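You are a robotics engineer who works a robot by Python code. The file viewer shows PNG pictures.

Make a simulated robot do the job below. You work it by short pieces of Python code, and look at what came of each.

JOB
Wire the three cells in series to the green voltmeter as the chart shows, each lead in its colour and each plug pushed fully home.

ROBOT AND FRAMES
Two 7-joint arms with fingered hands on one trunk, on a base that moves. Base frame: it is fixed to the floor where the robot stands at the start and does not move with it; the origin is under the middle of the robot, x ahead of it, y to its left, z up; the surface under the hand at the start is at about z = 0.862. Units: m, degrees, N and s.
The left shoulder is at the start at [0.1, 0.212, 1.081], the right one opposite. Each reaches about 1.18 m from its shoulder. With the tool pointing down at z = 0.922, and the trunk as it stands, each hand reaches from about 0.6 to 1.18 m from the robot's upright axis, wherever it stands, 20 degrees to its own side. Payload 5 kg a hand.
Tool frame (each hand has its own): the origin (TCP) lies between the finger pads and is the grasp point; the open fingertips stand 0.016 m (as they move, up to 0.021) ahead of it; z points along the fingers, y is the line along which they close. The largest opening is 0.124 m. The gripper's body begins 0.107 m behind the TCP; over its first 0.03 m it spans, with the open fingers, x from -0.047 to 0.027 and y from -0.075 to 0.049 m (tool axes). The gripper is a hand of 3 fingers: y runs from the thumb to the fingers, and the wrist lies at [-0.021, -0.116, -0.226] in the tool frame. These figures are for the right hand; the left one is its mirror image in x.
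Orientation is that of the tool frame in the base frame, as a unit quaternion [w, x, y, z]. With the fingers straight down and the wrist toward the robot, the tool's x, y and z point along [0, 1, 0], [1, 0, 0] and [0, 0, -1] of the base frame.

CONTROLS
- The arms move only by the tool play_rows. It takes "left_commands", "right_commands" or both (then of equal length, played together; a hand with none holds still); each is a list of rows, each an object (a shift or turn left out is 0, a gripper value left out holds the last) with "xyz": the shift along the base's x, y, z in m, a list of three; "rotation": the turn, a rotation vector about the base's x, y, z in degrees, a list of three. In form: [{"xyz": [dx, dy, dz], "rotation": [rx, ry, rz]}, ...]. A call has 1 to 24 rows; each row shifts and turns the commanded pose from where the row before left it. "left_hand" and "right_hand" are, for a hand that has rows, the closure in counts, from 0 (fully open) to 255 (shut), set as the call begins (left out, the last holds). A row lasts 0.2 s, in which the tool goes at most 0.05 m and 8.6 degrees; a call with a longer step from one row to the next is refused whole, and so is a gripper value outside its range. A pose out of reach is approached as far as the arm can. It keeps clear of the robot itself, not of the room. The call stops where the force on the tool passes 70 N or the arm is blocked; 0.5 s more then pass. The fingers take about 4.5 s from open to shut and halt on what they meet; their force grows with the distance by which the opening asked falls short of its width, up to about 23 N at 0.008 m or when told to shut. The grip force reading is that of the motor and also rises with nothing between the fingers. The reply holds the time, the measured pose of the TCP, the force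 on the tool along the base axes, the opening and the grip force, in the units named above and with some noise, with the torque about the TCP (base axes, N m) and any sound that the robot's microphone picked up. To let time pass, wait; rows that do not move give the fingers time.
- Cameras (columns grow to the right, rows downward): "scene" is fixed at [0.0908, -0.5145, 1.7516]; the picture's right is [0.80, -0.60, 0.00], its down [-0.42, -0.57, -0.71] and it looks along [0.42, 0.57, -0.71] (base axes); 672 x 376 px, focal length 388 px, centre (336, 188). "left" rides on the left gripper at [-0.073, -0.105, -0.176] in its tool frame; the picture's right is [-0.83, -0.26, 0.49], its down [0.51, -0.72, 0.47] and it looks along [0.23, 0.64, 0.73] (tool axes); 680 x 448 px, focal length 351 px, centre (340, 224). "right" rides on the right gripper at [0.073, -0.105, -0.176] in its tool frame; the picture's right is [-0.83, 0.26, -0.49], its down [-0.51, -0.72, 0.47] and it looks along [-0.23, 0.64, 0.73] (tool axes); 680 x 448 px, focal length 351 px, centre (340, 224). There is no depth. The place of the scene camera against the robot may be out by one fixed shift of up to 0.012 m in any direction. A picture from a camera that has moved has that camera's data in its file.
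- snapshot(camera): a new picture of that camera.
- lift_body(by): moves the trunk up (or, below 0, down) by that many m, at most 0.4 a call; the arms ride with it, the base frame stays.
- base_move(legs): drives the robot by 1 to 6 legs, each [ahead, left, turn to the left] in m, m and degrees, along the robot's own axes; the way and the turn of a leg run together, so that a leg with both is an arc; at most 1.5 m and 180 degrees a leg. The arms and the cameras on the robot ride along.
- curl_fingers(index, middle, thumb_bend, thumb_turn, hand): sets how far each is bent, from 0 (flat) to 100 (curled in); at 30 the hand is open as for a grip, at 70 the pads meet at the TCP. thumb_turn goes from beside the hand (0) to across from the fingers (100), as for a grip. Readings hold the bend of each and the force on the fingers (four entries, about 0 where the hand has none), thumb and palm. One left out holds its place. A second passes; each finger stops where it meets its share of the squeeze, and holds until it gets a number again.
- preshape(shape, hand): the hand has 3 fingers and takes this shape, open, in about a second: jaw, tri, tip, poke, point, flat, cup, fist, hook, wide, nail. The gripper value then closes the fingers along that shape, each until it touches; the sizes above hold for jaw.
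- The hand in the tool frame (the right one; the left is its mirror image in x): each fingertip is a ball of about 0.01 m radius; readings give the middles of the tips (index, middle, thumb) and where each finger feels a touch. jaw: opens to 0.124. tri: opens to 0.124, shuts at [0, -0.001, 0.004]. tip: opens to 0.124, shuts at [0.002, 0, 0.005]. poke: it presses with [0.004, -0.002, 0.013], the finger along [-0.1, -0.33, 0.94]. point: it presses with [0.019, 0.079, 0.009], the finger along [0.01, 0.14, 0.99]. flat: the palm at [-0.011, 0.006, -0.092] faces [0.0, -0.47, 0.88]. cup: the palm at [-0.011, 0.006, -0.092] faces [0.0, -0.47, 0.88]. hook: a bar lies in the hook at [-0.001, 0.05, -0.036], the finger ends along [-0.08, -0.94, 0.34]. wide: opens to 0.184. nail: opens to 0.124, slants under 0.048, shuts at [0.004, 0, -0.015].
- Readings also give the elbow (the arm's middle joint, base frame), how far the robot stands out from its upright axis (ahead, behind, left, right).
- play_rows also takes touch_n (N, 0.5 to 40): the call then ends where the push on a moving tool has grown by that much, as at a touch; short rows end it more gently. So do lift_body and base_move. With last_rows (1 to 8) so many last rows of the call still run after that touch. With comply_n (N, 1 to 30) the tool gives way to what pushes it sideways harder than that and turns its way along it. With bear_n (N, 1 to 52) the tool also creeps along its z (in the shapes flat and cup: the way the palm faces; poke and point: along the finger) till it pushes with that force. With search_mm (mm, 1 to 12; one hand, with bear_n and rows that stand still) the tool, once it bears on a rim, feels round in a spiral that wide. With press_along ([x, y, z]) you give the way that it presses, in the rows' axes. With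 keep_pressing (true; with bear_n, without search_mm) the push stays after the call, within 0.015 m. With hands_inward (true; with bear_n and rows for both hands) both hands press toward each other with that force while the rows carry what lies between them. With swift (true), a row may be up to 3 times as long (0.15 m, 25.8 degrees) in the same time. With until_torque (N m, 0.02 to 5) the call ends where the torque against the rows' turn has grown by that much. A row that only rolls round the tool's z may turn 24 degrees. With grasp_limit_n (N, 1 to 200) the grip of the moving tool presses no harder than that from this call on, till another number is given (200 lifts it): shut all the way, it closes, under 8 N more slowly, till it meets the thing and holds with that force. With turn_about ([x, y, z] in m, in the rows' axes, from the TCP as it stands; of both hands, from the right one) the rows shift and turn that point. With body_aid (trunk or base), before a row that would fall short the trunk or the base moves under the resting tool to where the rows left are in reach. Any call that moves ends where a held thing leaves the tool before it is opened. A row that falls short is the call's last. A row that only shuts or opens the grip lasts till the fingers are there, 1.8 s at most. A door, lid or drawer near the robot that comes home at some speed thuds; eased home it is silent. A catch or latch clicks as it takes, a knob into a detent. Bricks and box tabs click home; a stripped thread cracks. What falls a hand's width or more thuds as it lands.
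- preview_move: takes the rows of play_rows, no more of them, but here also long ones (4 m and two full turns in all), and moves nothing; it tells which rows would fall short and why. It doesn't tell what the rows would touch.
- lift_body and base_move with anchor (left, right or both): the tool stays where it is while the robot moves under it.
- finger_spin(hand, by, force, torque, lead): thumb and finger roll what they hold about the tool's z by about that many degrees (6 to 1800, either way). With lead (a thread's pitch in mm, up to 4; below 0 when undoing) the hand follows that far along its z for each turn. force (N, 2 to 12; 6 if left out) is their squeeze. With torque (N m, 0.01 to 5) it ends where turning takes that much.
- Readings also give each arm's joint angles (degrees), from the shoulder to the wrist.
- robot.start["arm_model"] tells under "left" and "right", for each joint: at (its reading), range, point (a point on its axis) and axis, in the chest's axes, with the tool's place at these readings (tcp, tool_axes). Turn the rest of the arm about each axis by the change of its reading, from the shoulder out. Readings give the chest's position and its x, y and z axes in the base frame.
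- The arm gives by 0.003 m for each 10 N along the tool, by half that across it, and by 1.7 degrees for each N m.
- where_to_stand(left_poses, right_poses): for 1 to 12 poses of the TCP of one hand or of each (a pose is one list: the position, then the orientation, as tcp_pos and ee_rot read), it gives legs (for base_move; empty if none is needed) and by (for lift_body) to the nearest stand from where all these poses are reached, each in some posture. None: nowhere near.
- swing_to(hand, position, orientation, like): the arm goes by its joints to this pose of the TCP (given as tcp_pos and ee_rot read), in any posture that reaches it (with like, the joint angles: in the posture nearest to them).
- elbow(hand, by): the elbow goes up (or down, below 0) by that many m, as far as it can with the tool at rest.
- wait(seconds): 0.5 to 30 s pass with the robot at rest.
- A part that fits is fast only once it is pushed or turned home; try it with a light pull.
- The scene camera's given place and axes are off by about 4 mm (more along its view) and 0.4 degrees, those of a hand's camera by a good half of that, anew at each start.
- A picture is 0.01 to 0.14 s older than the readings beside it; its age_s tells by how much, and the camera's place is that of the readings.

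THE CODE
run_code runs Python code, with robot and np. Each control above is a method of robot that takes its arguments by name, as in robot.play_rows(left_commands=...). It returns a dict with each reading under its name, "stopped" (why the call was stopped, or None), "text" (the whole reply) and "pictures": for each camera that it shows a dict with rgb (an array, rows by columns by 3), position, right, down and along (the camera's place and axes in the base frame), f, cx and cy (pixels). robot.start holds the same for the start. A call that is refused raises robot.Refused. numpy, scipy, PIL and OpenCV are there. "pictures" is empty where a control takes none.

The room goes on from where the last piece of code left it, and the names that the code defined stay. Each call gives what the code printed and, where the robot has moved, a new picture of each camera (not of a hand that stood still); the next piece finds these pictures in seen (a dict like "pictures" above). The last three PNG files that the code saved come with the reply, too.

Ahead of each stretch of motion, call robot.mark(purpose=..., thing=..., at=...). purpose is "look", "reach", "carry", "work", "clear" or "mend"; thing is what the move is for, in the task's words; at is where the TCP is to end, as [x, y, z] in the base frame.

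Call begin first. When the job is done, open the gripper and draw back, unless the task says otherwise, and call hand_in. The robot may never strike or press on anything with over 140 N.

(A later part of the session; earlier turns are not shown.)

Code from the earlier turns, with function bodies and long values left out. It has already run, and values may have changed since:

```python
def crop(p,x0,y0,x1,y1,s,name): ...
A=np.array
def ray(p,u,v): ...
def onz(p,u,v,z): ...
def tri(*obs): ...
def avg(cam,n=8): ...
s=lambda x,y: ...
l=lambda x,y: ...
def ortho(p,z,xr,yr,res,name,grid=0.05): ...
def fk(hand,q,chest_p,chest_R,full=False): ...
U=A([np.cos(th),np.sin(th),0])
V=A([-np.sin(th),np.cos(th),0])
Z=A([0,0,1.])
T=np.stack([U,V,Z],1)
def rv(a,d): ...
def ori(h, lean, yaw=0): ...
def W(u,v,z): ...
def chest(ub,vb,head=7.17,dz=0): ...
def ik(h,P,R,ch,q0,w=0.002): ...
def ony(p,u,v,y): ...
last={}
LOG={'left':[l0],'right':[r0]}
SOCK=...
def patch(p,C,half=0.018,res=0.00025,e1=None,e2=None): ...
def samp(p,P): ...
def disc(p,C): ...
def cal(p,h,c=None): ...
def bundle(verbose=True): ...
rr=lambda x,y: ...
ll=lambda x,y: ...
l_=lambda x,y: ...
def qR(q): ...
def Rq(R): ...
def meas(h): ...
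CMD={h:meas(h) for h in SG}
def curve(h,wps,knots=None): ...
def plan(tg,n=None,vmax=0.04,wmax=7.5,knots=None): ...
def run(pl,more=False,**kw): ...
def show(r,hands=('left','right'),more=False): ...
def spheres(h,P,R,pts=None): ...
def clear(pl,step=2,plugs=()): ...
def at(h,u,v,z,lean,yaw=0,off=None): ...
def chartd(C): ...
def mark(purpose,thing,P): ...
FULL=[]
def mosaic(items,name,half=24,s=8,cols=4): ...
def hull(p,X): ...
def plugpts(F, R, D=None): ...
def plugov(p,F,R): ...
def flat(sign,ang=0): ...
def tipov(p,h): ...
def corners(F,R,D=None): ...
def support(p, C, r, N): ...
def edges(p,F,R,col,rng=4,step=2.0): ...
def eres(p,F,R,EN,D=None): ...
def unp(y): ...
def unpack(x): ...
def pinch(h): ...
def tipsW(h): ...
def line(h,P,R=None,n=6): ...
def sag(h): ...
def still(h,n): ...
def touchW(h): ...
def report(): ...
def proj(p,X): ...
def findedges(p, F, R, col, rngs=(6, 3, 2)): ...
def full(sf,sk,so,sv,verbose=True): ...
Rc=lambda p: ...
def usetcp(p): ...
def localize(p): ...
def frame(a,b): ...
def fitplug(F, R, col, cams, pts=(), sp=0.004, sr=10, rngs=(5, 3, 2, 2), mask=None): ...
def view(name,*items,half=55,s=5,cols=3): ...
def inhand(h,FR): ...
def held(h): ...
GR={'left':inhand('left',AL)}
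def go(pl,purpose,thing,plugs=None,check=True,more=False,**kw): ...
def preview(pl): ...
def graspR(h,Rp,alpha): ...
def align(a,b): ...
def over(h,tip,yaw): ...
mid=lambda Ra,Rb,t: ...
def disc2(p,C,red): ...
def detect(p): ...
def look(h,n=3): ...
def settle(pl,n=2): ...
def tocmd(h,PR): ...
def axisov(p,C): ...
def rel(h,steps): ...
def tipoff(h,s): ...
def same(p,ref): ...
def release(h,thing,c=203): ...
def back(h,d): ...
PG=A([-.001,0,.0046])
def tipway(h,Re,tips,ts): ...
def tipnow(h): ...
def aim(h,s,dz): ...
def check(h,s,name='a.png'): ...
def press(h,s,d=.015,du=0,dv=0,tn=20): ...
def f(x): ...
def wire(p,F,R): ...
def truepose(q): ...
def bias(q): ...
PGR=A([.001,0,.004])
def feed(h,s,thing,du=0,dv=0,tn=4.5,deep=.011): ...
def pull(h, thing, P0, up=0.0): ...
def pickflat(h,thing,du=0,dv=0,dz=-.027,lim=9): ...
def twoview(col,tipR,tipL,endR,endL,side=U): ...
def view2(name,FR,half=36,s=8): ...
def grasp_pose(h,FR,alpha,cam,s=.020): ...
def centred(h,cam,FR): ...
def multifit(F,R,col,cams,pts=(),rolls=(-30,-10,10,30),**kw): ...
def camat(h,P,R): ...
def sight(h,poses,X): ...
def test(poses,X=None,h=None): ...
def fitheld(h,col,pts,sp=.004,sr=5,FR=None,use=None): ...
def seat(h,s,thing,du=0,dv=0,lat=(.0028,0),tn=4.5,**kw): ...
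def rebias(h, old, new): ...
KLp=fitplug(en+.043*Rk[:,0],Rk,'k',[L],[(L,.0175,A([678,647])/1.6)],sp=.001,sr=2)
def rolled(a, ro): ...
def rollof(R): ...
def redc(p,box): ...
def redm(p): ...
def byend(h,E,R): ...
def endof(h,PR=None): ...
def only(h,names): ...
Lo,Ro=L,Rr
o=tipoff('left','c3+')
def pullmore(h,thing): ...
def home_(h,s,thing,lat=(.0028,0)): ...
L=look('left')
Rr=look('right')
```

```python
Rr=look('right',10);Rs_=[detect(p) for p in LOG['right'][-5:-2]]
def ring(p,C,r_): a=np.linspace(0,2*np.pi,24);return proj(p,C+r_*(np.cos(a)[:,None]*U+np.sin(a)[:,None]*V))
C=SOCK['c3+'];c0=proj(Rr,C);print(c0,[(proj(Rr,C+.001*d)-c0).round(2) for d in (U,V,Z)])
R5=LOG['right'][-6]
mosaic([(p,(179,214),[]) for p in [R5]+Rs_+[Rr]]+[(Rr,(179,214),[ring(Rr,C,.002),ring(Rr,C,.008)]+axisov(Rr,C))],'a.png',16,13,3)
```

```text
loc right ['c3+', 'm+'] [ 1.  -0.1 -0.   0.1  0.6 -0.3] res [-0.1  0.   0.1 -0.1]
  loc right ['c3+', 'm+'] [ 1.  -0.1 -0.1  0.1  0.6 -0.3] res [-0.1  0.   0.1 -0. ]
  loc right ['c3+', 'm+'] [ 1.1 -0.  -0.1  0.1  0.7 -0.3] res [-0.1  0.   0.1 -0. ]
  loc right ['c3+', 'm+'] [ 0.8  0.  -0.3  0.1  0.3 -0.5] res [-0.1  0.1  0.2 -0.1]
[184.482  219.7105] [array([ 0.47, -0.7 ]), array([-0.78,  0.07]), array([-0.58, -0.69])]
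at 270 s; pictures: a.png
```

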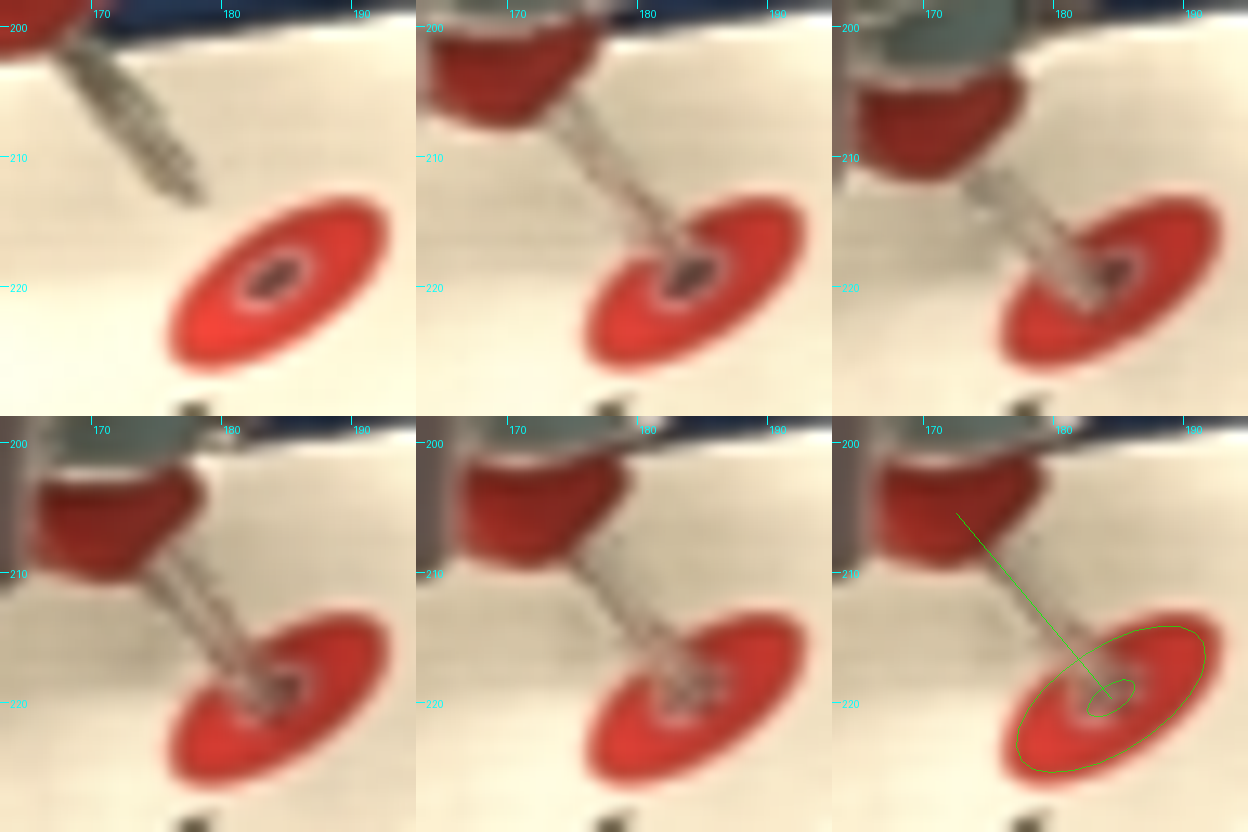

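```python
r=robot.wait(seconds=1.0);show(r,['left'],True);print(A(r['left_mean force'])@T,A(r['left_moment'])@T,r.get('left_touch'))
L=look('left',6);Rr=look('right',6);G0=GR['left']
F3=fitheld('left','r',[(Rr,.0178,A([184.7,220.2])),(L,-.043,A([355,274]))],sp=.003,sr=4);print(tipoff('left','c3+'));view2('b.png',F3,30,9);GR['left']=G0
```

```text
t 270.9 stopped: None
  left uvz [0.7116 0.3329 0.9974] F [0.4 0.3 3.1] w 0.0102 gf 13.1 ff [10.9, 0.0, 0.0, 0.0, 10.8, 0.1] q [ 96.  21. -44.  98.  -4. -97. 126.]
    bend [68.0, 100.0, 66.0, 100.0] tips [[-0.0031, 0.0124, 0.0051], [0.0131, -0.0029, -0.0708], [-0.0019, -0.015, 0.0027]]
[0.0658 0.1227 2.52  ] [ 0.0211  0.0074 -0.01  ] [[-0.0037, 0.006, 0.0052], None, [-0.0019, -0.0058, 0.0032]]
  loc left ['c1-', 'c1+'] [-0.3  0.2 -0.2  0.  -0.3  0. ] res [ 0.1 -0.1 -0.1  0.1]
  loc right ['c3+', 'm+'] [ 0.8  0.  -0.3  0.1  0.4 -0.6] res [-0.1  0.1  0.2 -0.1]
  axis [-0.071 -0.043 -0.997] [22, 12]
  tips in plug frame mm [[-23.3, 12.5, 1.4], [-21.9, -15.0, 0.8]]
[-1.1 -1.8  0.7]
at 271 s; pictures: scene, b.png
```

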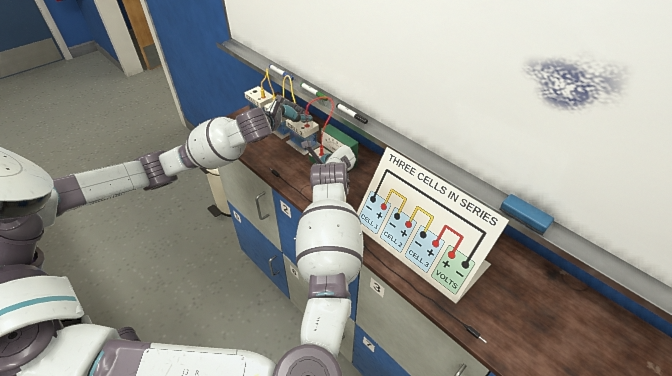

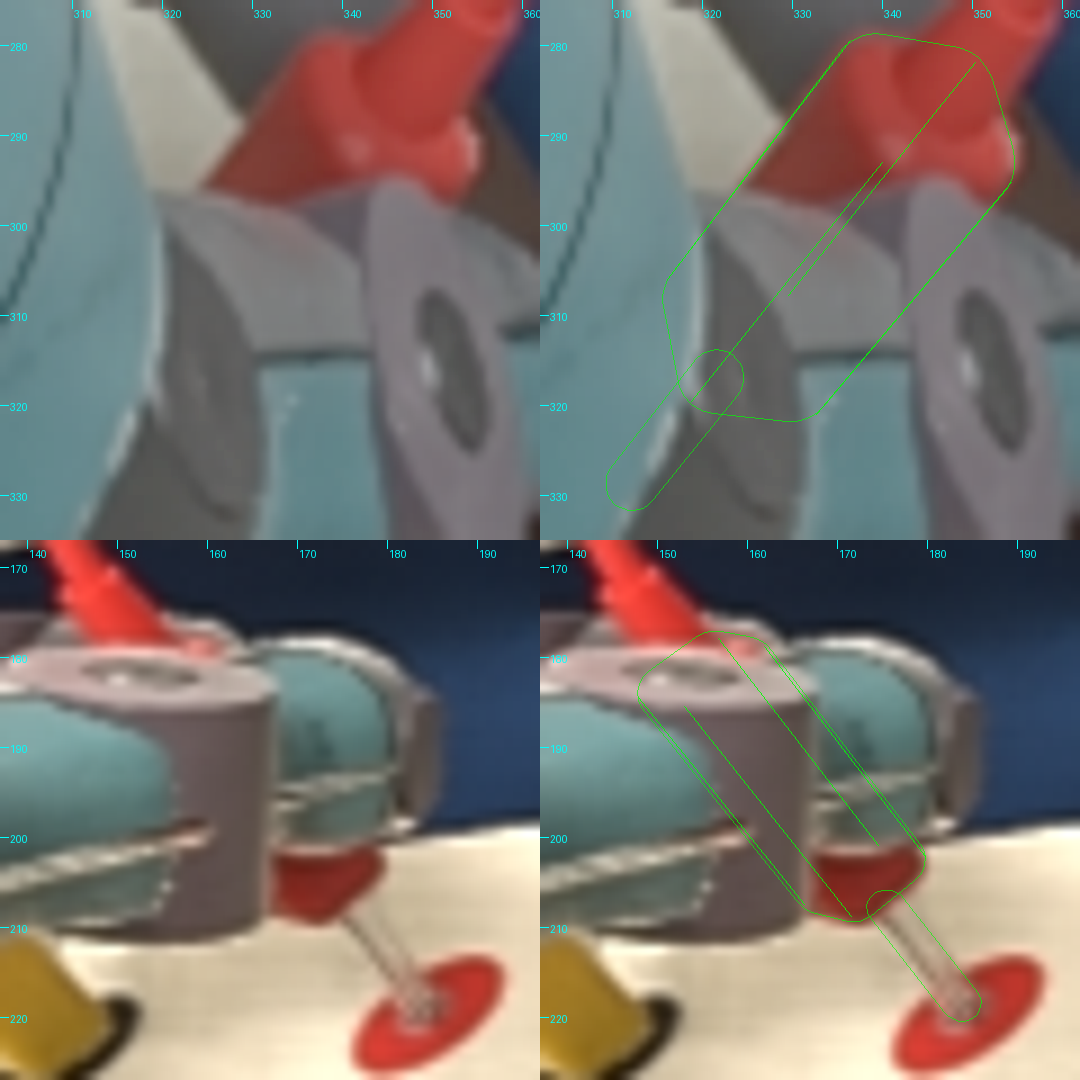

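```python
GR['left']=inhand('left',(F3[0]+W(.0006,.0007,-.0005),F3[1]));print(tipoff('left','c3+'))
g=aim('left','c3+',.0016);g=(g[0],g[1])
r=go(settle({'left':line('left',*g,3)},2),'work','red lead',check=False)
Lo,Ro=L,Rr;L=look('left',5);Rr=look('right',6);check('left','c3+');print(((rebias('left',Lo,L)[0]-held('left')[0])@T*1e3).round(1),A(last['left_mean force'])@T)
```

```text
[-0.5 -1.1  0.2]
t 272.0 stopped: None
  left uvz [0.7084 0.3334 0.9977] F [ 0.7 -0.6 -0.2] w 0.0102 gf 12.8 ff [10.6, 0.0, 0.0, 0.0, 10.6, 0.0] q [ 95.  22. -46.  99.  -8. -95. 127.]
  * left joints allow a turn about the tool's z of [360.0, -70.0]
  err left [ 0.7  0.8 -0.5] [ 0.06 -0.17  0.04]
  loc left ['c1-'] [-0.   0.3  0.1 -0.3  0.  -0.1] res [-0.  0.]
  loc right ['c3+', 'm+'] [ 0.8 -0.  -0.2  0.1  0.4 -0.6] res [-0.1  0.1  0.2 -0.1]
tip off [-0.7  1.2  0.7]
[ 0.6 -0.4  0.6] [-0.336   0.2136  0.23  ]
at 272 s; pictures: scene, left, a.png
```

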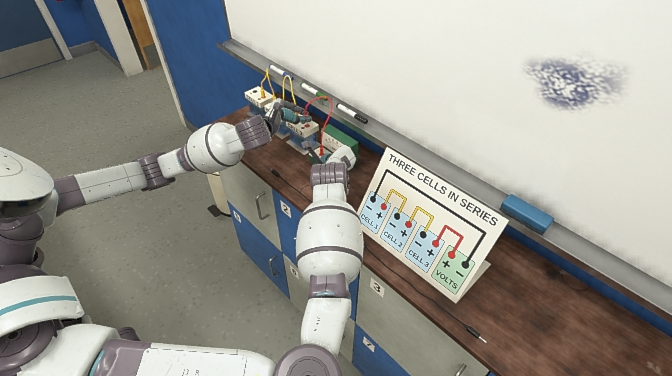

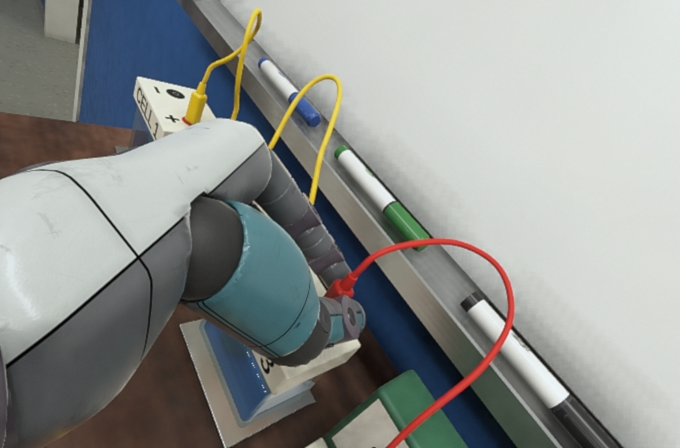

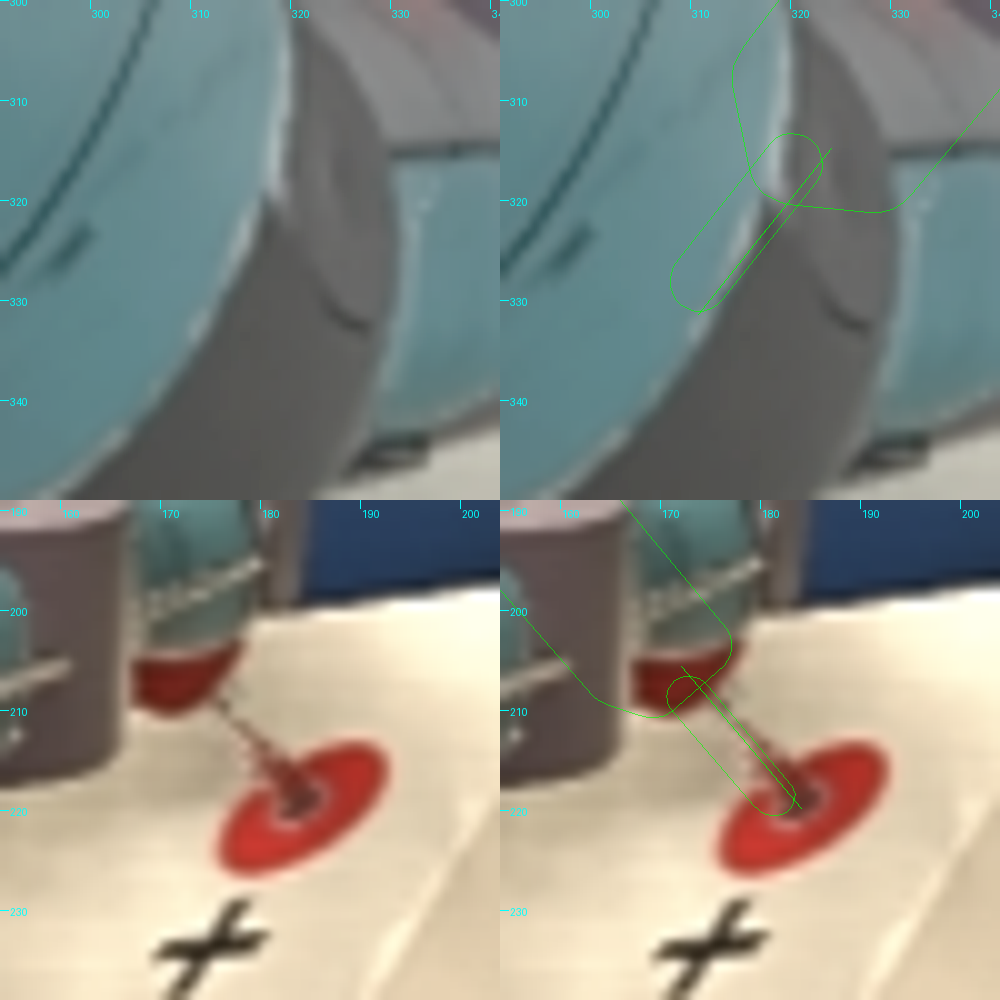

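```python
mark('work','red lead',meas('left')[0]-.018*Z)
r=run({'left':rel('left',[(.0001,0,-.001)]*3+[(.0001,.0001,-.0015)]*6)},True,touch_n=4.5);print(tipoff('left','c3+'))
if tipoff('left','c3+')[2]<-5:
    r=home_('left','c3+','red lead',lat=(.0018,.002));print(FULL)
L=look('left');Rr=look('right',5);mosaic([(Rr,(175,205),[]),(L,(335,295),[])],'a.png',30,10,2)
```

```text
t 274.3 stopped: stopped in row 9 (left hand): the force on the tool changed by as much as was asked; the commanded pose now lies on the row's line, as far along as the tool got
  left uvz [0.7099 0.3334 0.9896] F [-0.4 -0.  -2.3] w 0.0103 gf 13.0 ff [10.0, 0.1, 0.1, 0.1, 10.6, 0.0] q [ 94.  22. -46.  99.  -8. -95. 127.]
    bend [68.0, 100.0, 66.0, 100.0] tips [[-0.0031, 0.0124, 0.0051], [0.0131, -0.0029, -0.0708], [-0.0008, -0.0155, 0.0026]]
  * left joints allow a turn about the tool's z of [360.0, -100.0]
  * stopped in row 9 (left hand) the force on the tool changed by as much as was asked; the commanded pose now lies on the row's line, as far along as the tool got
  err left [1.3 0.2 3.4] [-0.01 -0.06 -0.02]
[ 0.8  1.2 -7.4]
t 277.6 stopped: None
  left uvz [0.7102 0.3341 0.9771] F [ 1.2 -1.6 12.5] w 0.012 gf 12.9 ff [11.8, 0.1, 0.0, 0.0, 12.5, 0.1] q [ 92.  22. -46.  99. -10. -93. 128.]
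    bend [68.0, 100.0, 66.0, 100.0] tips [[-0.0033, 0.0116, 0.0042], [0.0131, -0.0029, -0.0708], [-0.0034, -0.0148, 0.003]]
  * left joints allow a turn about the tool's z of [360.0, -80.0]
  * heard snap
  err left [-1.5 -1.3  8.6] [-0.15 -0.49 -0.17]
tip [  1.4   1.7 -19.9]
t 279.3 stopped: None
  left uvz [0.7096 0.3342 0.9807] F [ 0.  -1.2 -2.2] w 0.0124 gf 13.6 ff [10.0, 0.0, 0.1, 0.1, 11.7, 0.1] q [ 93.  22. -46.  99.  -9. -94. 128.]
  * left joints allow a turn about the tool's z of [360.0, -100.0]
  err left [-0.8  0.1  0.5] [0.01 0.06 0.01]
rise mm [-0.6  0.1  3.6]
pull [0.46, -1.53, -2.12]
['c2-', 'c1+', 'c3-', 'c2+', 'm+', 'c3+']
  loc left ['c1-', 'c1+'] [-0.4  0.8  0.  -0.4 -0.2 -0.1] res [ 0.1 -0.1 -0.1  0.2]
  loc right ['m+'] [ 1.  -0.5  0.2  0.4  0.7 -0. ] res [ 0.1 -0. ]
at 279 s; pictures: scene, left, a.png
```

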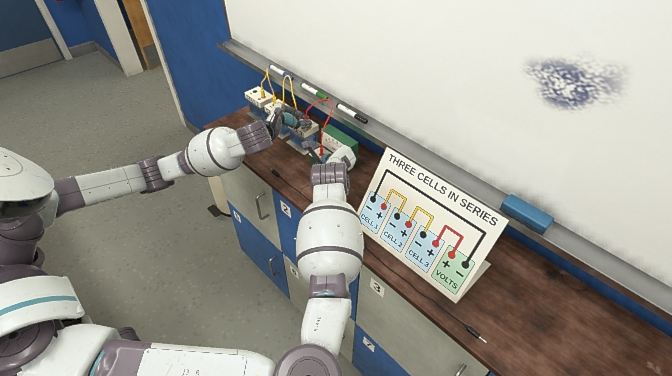

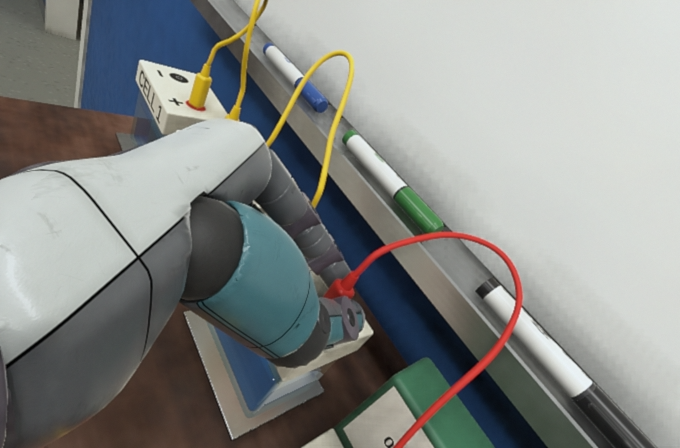

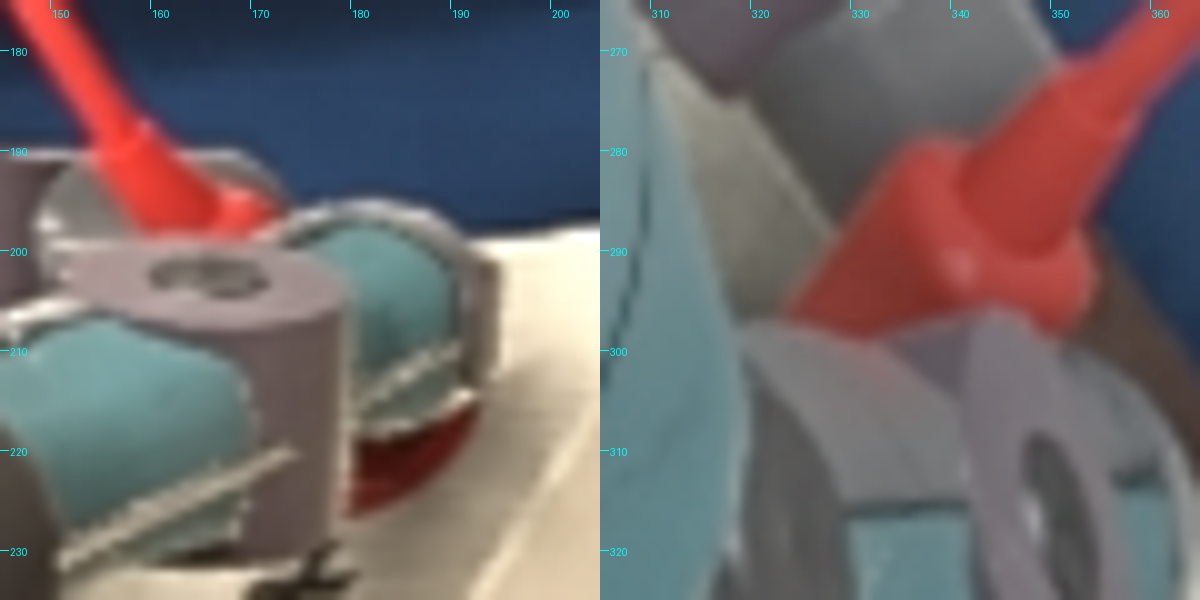

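```python
r=release('left','red lead',206)
kc=(KLp[0]-.019*KLp[1][:,0])@T;print(kc)
hl=at('left',kc[0]+.0005,kc[1],.896,0,0,PG);hr=at('right',.54,.10,.985,42,0,PGR)
b=back('left',.04)
pl=plan({'left':[b,(W(.60,.31,.975),mid(b[1],hl[1],.55)),hl],'right':[CMD['right'],hr]},vmax=.03,wmax=7.5,knots={'left':[.16,.6,1],'right':[.25,1]})
r=go(settle(pl,2),'reach','black lead',more=True)
L=look('left');Rr=look('right');F2=fitplug(*KLp,'k',[L,Rr],sp=.002,sr=2);view2('a.png',F2,45,6);centred('left',L,F2);print(tipsW('left'),bias(L)@T)
```

```text
t 281.0 stopped: None
  left uvz [0.7096 0.3345 0.9804] F [ 0.3  0.7 -0.7] w 0.024 gf 0.0 ff [0.0, 0.0, 0.0, 0.1, 0.0, 0.0] q [ 93.  22. -46.  99.  -9. -94. 128.]
  * left joints allow a turn about the tool's z of [360.0, -100.0]
  err left [-0.8  0.5  0.2] [-0. -0. -0.]
[0.5391 0.2976 0.8668]
  clr ('left', 'cells') 0.009 th 0
  clr ('left', 'face') 0.03 th 0
  clr ('left', 'c3-') 0.003 idx 0
  clr ('left', 'c3+') -0.002 th 0
  clr hh 0.125 wrist th 0
  clr ('left', 'table') 0.024 idx 23
  q {'left': [125.0, 40.0, -82.0, 109.0, 56.0, -84.0, 70.0], 'right': [103.0, 53.0, -51.0, 107.0, 78.0, -59.0, 61.0]}
23 rows; ['every row is in reach']
t 285.8 stopped: None
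  left uvz [0.5381 0.2998 0.9008] F [-0.4 -0.1 -0.4] w 0.0249 gf 0.0 ff [0.0, 0.0, 0.1, 0.0, 0.0, 0.0] q [104.  33. -55. 109.  43. -99.  58.]
    bend [61.0, 93.0, 63.0, 100.0] tips [[-0.002, 0.0214, 0.0042], [0.0126, -0.0039, -0.0563], [0.0001, -0.0228, 0.004]]
  right uvz [0.5392 0.0979 0.9846] F [-0.1  0.4  1. ] w 0.0239 gf 0.1 ff [0.1, 0.0, 0.1, 0.0, 0.0, 0.0] q [120.  58. -75. 108.  83. -48.  64.]
    bend [62.0, 93.0, 63.0, 100.0] tips [[0.0023, 0.0217, 0.0046], [-0.0133, -0.0042, -0.0575], [-0.0001, -0.0218, 0.0043]]
  * left joints allow a turn about the tool's z of [220.0, -130.0]
  err left [-1.5  1.1  0.2] [ 0.09  0.08 -0.04]
  err right [-0.8  1.3 -2.7] [-0.35  0.18 -0.34]
  loc left ['m+', 'm-'] [ 0.7 -0.4 -0.1  0.3  0.4  0. ] res [ 0.1  0.  -0.  -0. ]
  loc right ['c1+', 'c2+', 'c3+', 'm+', 'm-'] [ 1.3 -0.2 -1.2  0.3 -0.7 -1. ] res [-0.2  0.  -0.1  0.1  0.1  0.1  0.1 -0.   0.1 -0.1]
  plug mid [0.5385 0.3007 0.8653] tip [0.5385 0.3347 0.8653] axis [ 0.     1.    -0.001] side [ 1.   -0.    0.01] n [30, 20] sd [0.4 0.5 0.7 2.  1.5 1. ]
  tips in plug frame mm [[-19.9, 21.9, -30.8], [-17.7, -22.3, -31.6]]
[[0.5595 0.2978 0.8966]
 [0.5343 0.3123 0.9571]
 [0.5153 0.2999 0.8968]] [ 0.0005 -0.0009 -0.0001]
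at 286 s; pictures: scene, right, left, a.png
```

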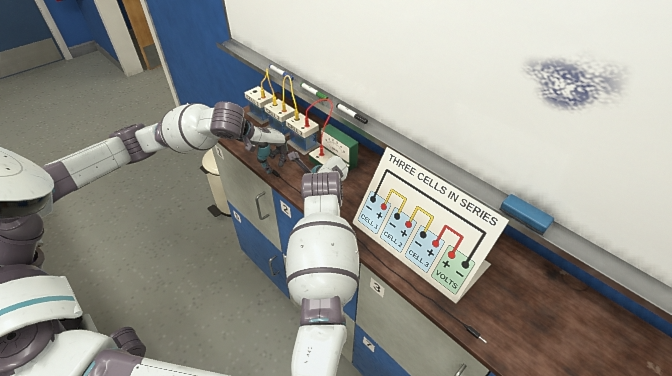

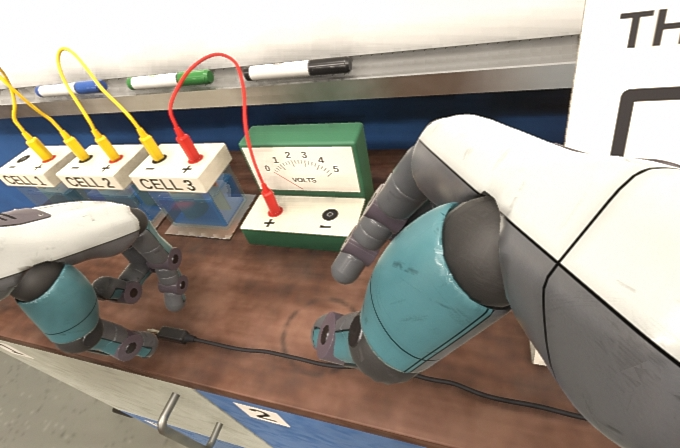

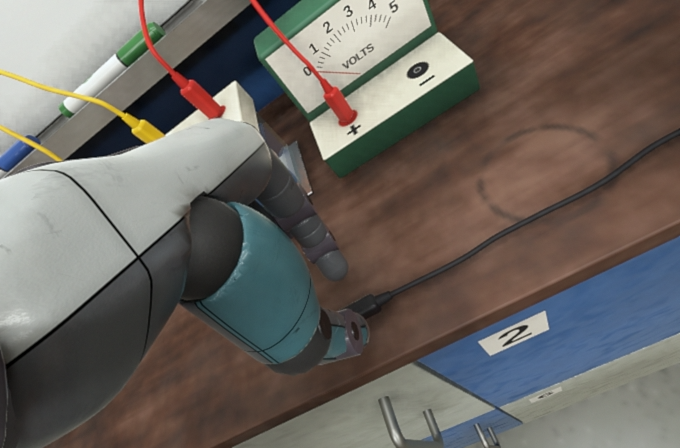

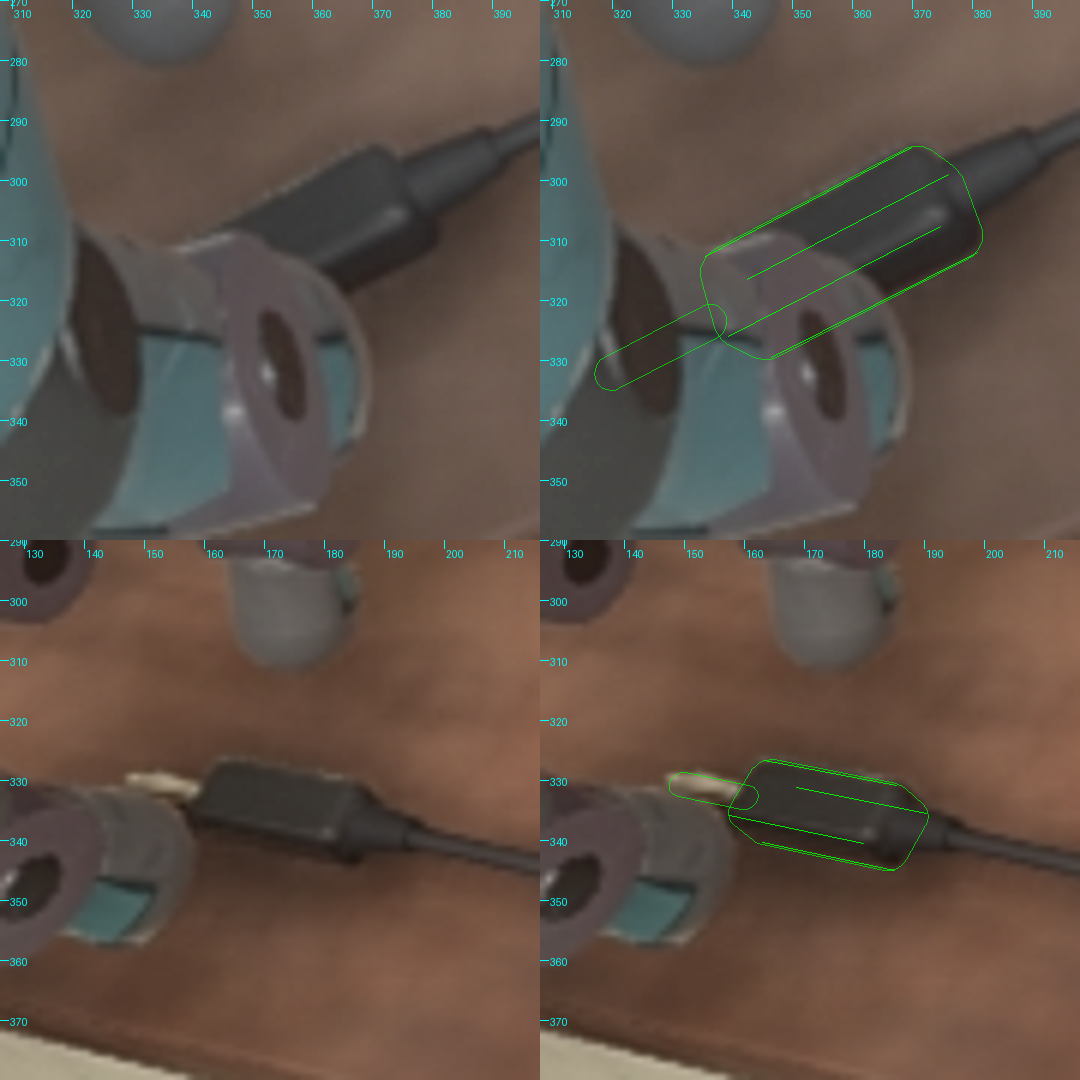

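```python
r=pickflat('left','black lead',.001,0)
GR['left']=inhand('left',KLp)
if r['left_finger_force']>6 and r['left_grip_width']>.004:
    pl=plan({'left':[at('left',.54,.298,.90,0,0,PG),at('left',.541,.296,.985,22,0,PG)]},vmax=.02,wmax=6)
    r=go(settle(pl,2),'carry','black lead',more=True)
L=look('left');Rr=look('right');crop(L,0,0,680,448,1.6,'l.png');crop(Rr,0,0,680,448,1.6,'r.png')
```

```text
t 288.1 stopped: stopped in row 8 (left hand): the force on the tool changed by as much as was asked; the commanded pose now lies on the row's line, as far along as the tool got
  left uvz [0.5397 0.2975 0.8789] F [-0.2  0.1  0.3] w 0.0252 gf 0.1 ff [0.1, 0.0, 0.1, 0.0, 0.4, 0.0] q [102.  33. -55. 109.  41. -98.  58.]
  * left joints allow a turn about the tool's z of [220.0, -130.0]
  * stopped in row 8 (left hand) the force on the tool changed by as much as was asked; the commanded pose now lies on the row's line, as far along as the tool got
  err left [-0.8 -1.2  5.3] [ 0.09  0.08 -0.04]
[[0.5611 0.2955 0.8747]
 [0.5359 0.31   0.9352]
 [0.5169 0.2976 0.8749]] [None, None, array([0.5134, 0.2924, 0.8614])]
t 290.0 stopped: None
  left uvz [0.5398 0.2974 0.8791] F [0.3 0.5 3.5] w 0.0061 gf 8.4 ff [12.7, 0.0, 0.1, 0.1, 9.0, 0.0] q [102.  33. -55. 109.  41. -98.  58.]
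    bend [66.0, 98.0, 68.0, 100.0] tips [[-0.0029, 0.013, 0.0054], [0.0131, -0.0053, -0.0673], [-0.0004, -0.0144, 0.0043]]
  * left joints allow a turn about the tool's z of [220.0, -130.0]
  err left [ 0.1 -0.   0.2] [-0.26 -0.23 -0.08]
[[0.5529 0.2945 0.8737]
 [0.5344 0.3108 0.9463]
 [0.5255 0.2971 0.8748]] [array([0.5485, 0.2942, 0.8695]), None, array([0.5335, 0.2978, 0.8743])]
  clr ('left', 'table') 0.002 th 0
  clr hh 0.132 cam th 0
  q {'left': [119.0, 46.0, -67.0, 109.0, 66.0, -74.0, 71.0]}
10 rows; ['every row is in reach']
t 292.2 stopped: None
  left uvz [0.5431 0.3006 0.9875] F [0. 1. 0.] w 0.0031 gf 8.9 ff [9.0, 0.0, 0.1, 0.0, 8.8, 0.1] q [100.  35. -41. 109.  55. -91.  61.]
    bend [65.0, 100.0, 69.0, 100.0] tips [[-0.0025, 0.013, 0.0063], [0.0132, -0.0024, -0.0706], [-0.0004, -0.0144, 0.0043]]
  * left joints allow a turn about the tool's z of [210.0, -120.0]
  err left [ 2.1  1.9 -1.4] [ 0.37  0.24 -0.28]
  loc left ['m+', 'm-'] [ 0.1 -0.2  0.   0.1  0.  -0.1] res [ 0.  0. -0. -0.]
  loc right ['c2+', 'c3+', 'm+', 'm-'] [ 1.  -0.2 -1.3  0.4 -0.4 -0.6] res [-0.3  0.   0.1  0.   0.1 -0.   0.1 -0.1]
at 293 s; pictures: scene, left, l.png, r.png
```

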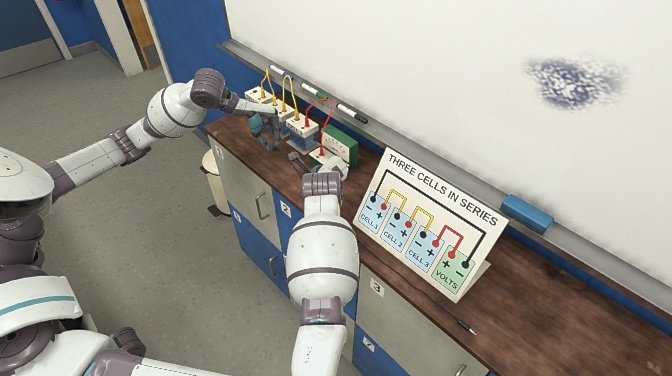

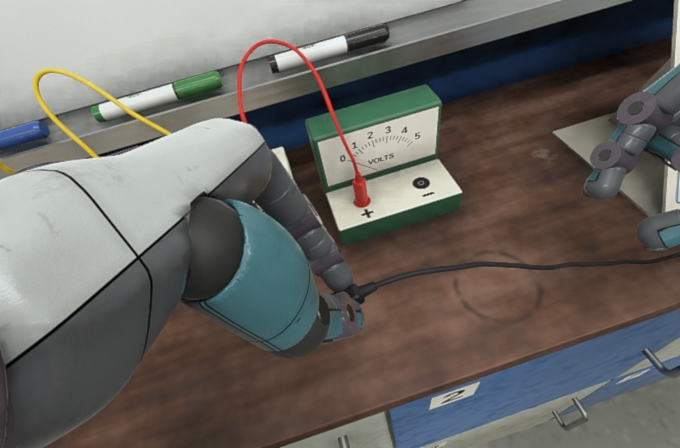

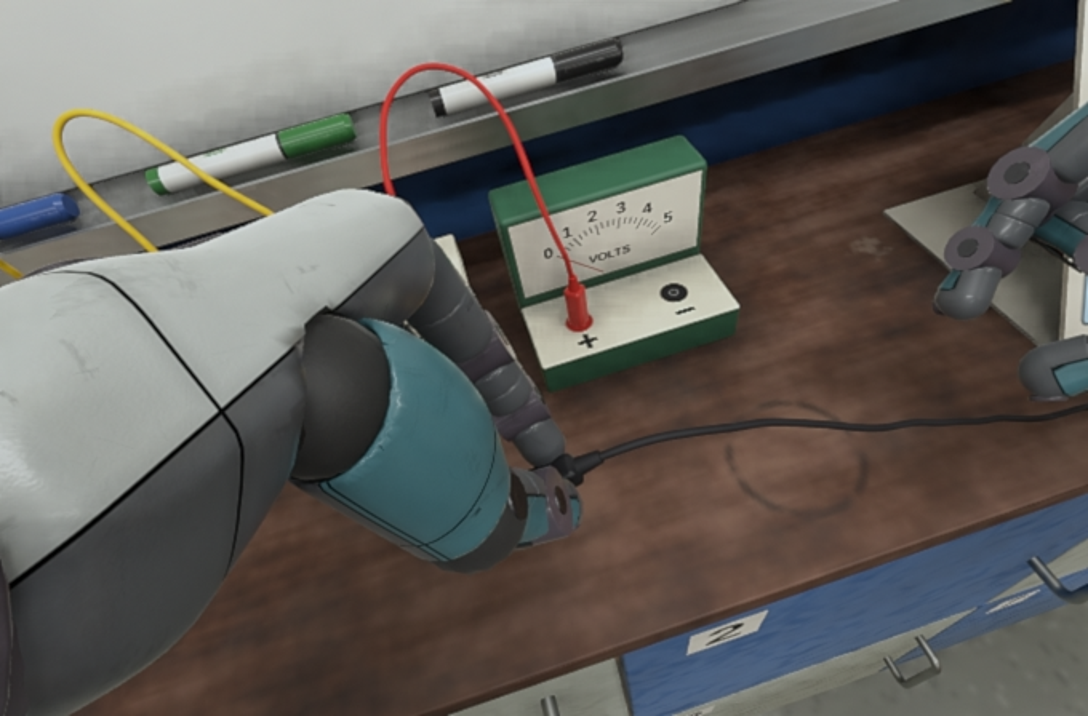

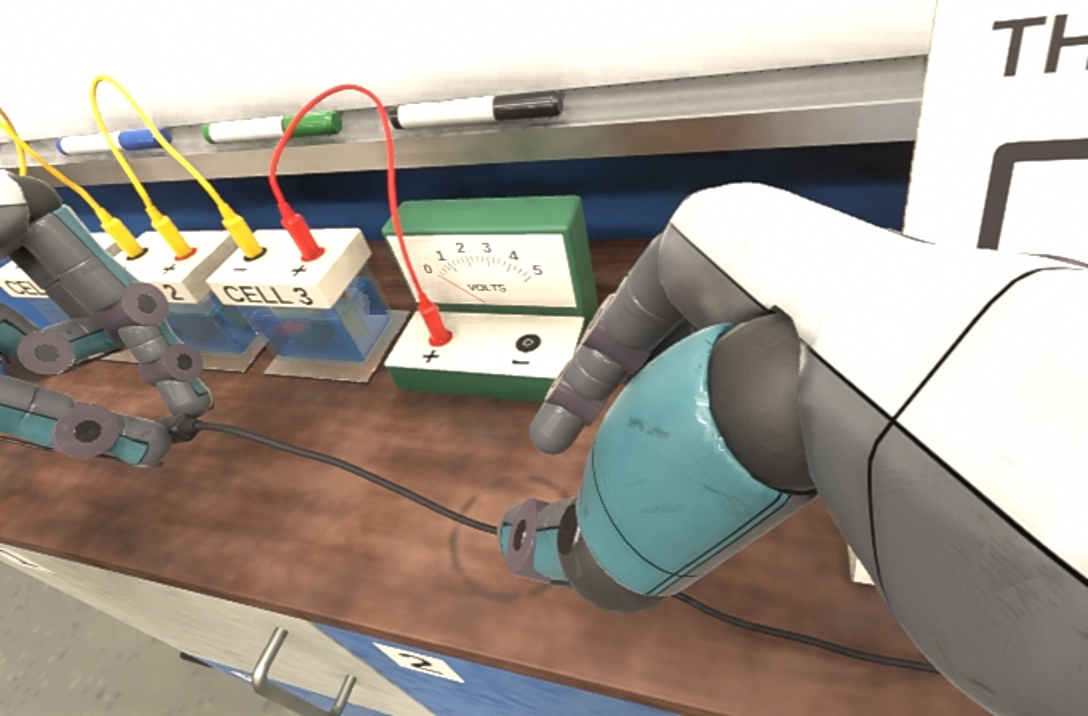

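```python
def onu(p,x,y,u):
    o,d=ray(p,x,y);return o+d*(u-o@U)/(d@U)
cl=A([(600,457),(650,440),(700,430),(760,422),(820,425),(870,428),(930,422),(1000,417),(1050,418),(1085,410)])/1.6
cr=A([(197,425),(240,435),(290,449),(340,463),(390,485),(440,509),(495,530),(690,601),(740,622),(800,636),(870,657),(930,666)])/1.6
for p,c in ((L,cl),(Rr,cr)):
    X=A([onu(p,*q,.542)@T for q in c]);s_=np.r_[0,np.cumsum(np.linalg.norm(np.diff(X,axis=0),axis=1))]
    print(np.c_[X,s_].round(3),p['position']@T);print([(onz(p,*q,.863)@T).round(3).tolist() for q in c[-4:]])
SC=avg('scene',4);crop(SC,230,100,350,200,8,'s.png');view2('a.png',held('left'),35,7)
```

```text
[[ 0.542  0.275  0.984  0.   ]
 [ 0.542  0.254  0.985  0.021]
 [ 0.542  0.233  0.98   0.042]
 [ 0.542  0.206  0.971  0.071]
 [ 0.542  0.174  0.951  0.109]
 [ 0.542  0.144  0.931  0.145]
 [ 0.542  0.106  0.915  0.186]
 [ 0.542  0.055  0.892  0.242]
 [ 0.542  0.01   0.866  0.294]
 [ 0.542 -0.016  0.86   0.321]] [0.4365 0.296  1.1798]
[[0.563, 0.069, 0.863], [0.553, 0.031, 0.863], [0.543, 0.007, 0.863], [0.541, -0.013, 0.863]]
[[ 0.542  0.275  0.984  0.   ]
 [ 0.542  0.252  0.98   0.024]
 [ 0.542  0.227  0.973  0.05 ]
 [ 0.542  0.202  0.967  0.075]
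 [ 0.542  0.182  0.953  0.1  ]
 [ 0.542  0.162  0.937  0.126]
 [ 0.542  0.137  0.924  0.153]
 [ 0.542  0.047  0.882  0.252]
 [ 0.542  0.024  0.868  0.28 ]
 [ 0.542 -0.003  0.865  0.307]
 [ 0.542 -0.034  0.856  0.339]
 [ 0.542 -0.057  0.861  0.362]] [0.4372 0.0365 1.1627]
[[0.544, 0.023, 0.863], [0.543, -0.003, 0.863], [0.54, -0.033, 0.863], [0.541, -0.056, 0.863]]
at 293 s; pictures: s.png, a.png
```

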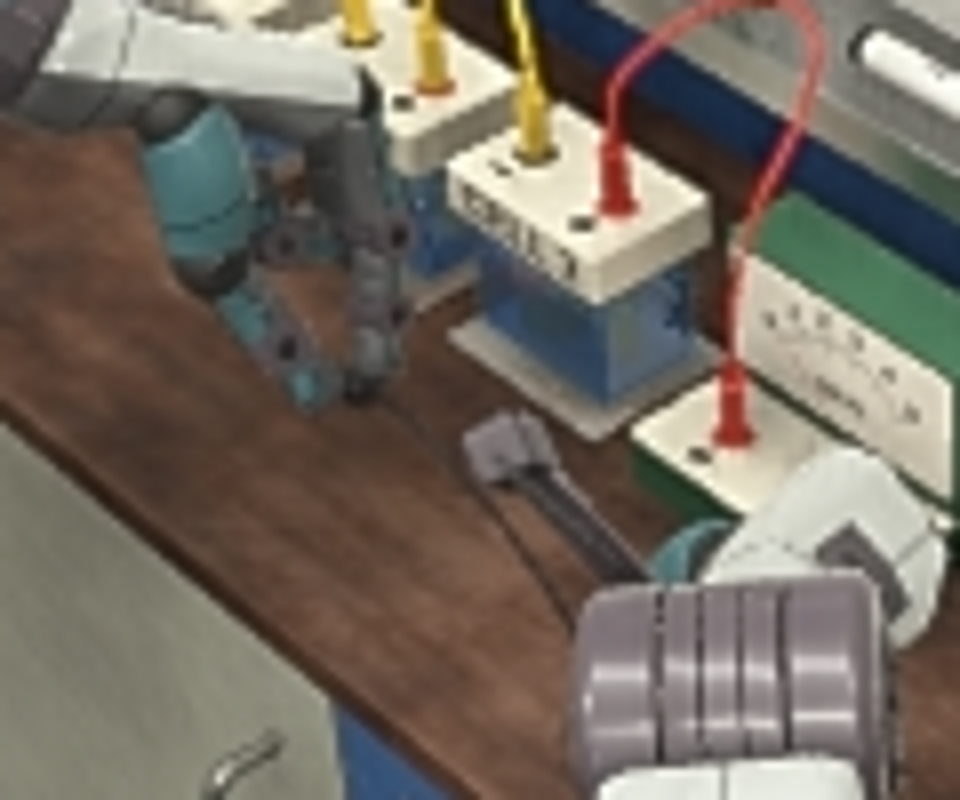

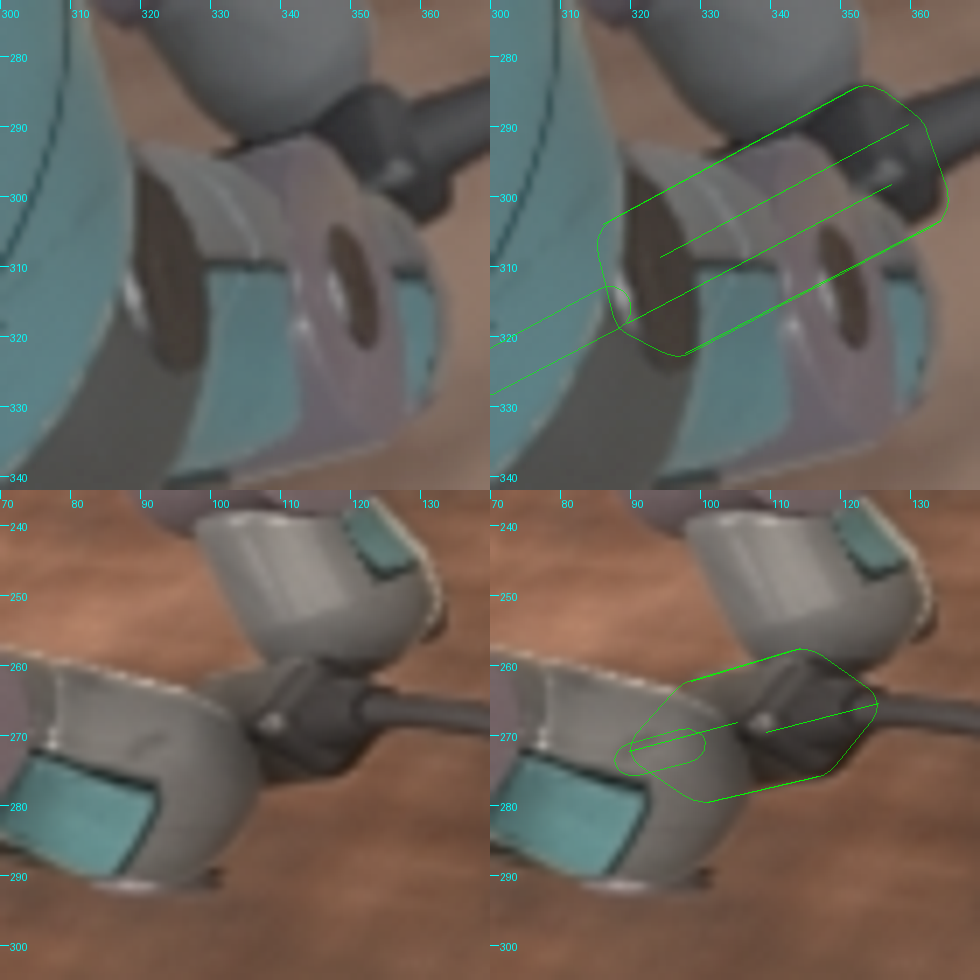

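```python
hr=at('right',.5435,.137,.904,36,0,PGR)
r=go(settle(plan({'right':[hr]},vmax=.022),1),'reach','black lead')
r=run({'right':still('right',3)},True,right_hand=255,grasp_limit_n=8);print(last.get('right_touch'))
L=look('left',2);Rr=look('right',2);mosaic([(p,proj(p,W(.543,.13,.915)),[]) for p in (L,Rr)],'a.png',60,6,2)
```

```text
clr hh 0.157 th th 7
  clr ('right', 'table') 0.03 th 6
  q {'right': [101.0, 49.0, -57.0, 108.0, 67.0, -58.0, 64.0]}
7 rows; ['every row is in reach']
t 294.3 stopped: None
  right uvz [0.5443 0.1357 0.9034] F [-0.1  0.5 -0.2] w 0.0239 gf 0.1 ff [0.1, 0.1, 0.0, 0.0, 0.1, 0.0] q [117.  54. -79. 108.  71. -48.  70.]
  err right [ 0.8  1.9 -3.2] [-0.32  0.25 -0.01]
t 296.5 stopped: None
  right uvz [0.5443 0.1356 0.9036] F [0.4 0.  0.7] w 0.0 gf 2.3 ff [0.1, 0.1, 0.0, 0.0, 0.0, 0.0] q [117.  54. -79. 108.  71. -48.  70.]
    bend [70.0, 97.0, 70.0, 100.0] tips [[0.0045, 0.0081, 0.0049], [-0.0135, -0.0034, -0.0637], [0.0002, -0.0093, 0.003]]
  err right [ 0.8  1.8 -3. ] [-0.35  0.13 -0.15]
[[0.0024, 0.0047, 0.0056], None, [0.0003, -0.0065, 0.0033]]
  loc left ['m+', 'm-'] [ 0.1 -0.1  0.   0.1  0.1  0. ] res [ 0. -0. -0.  0.]
  loc right ['c3+', 'm+', 'm-'] [ 0.7  1.  -0.8 -0.4  0.1  0.1] res [-0.1 -0.   0.   0.   0.1  0.1]
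at 297 s; pictures: scene, right, a.png
```

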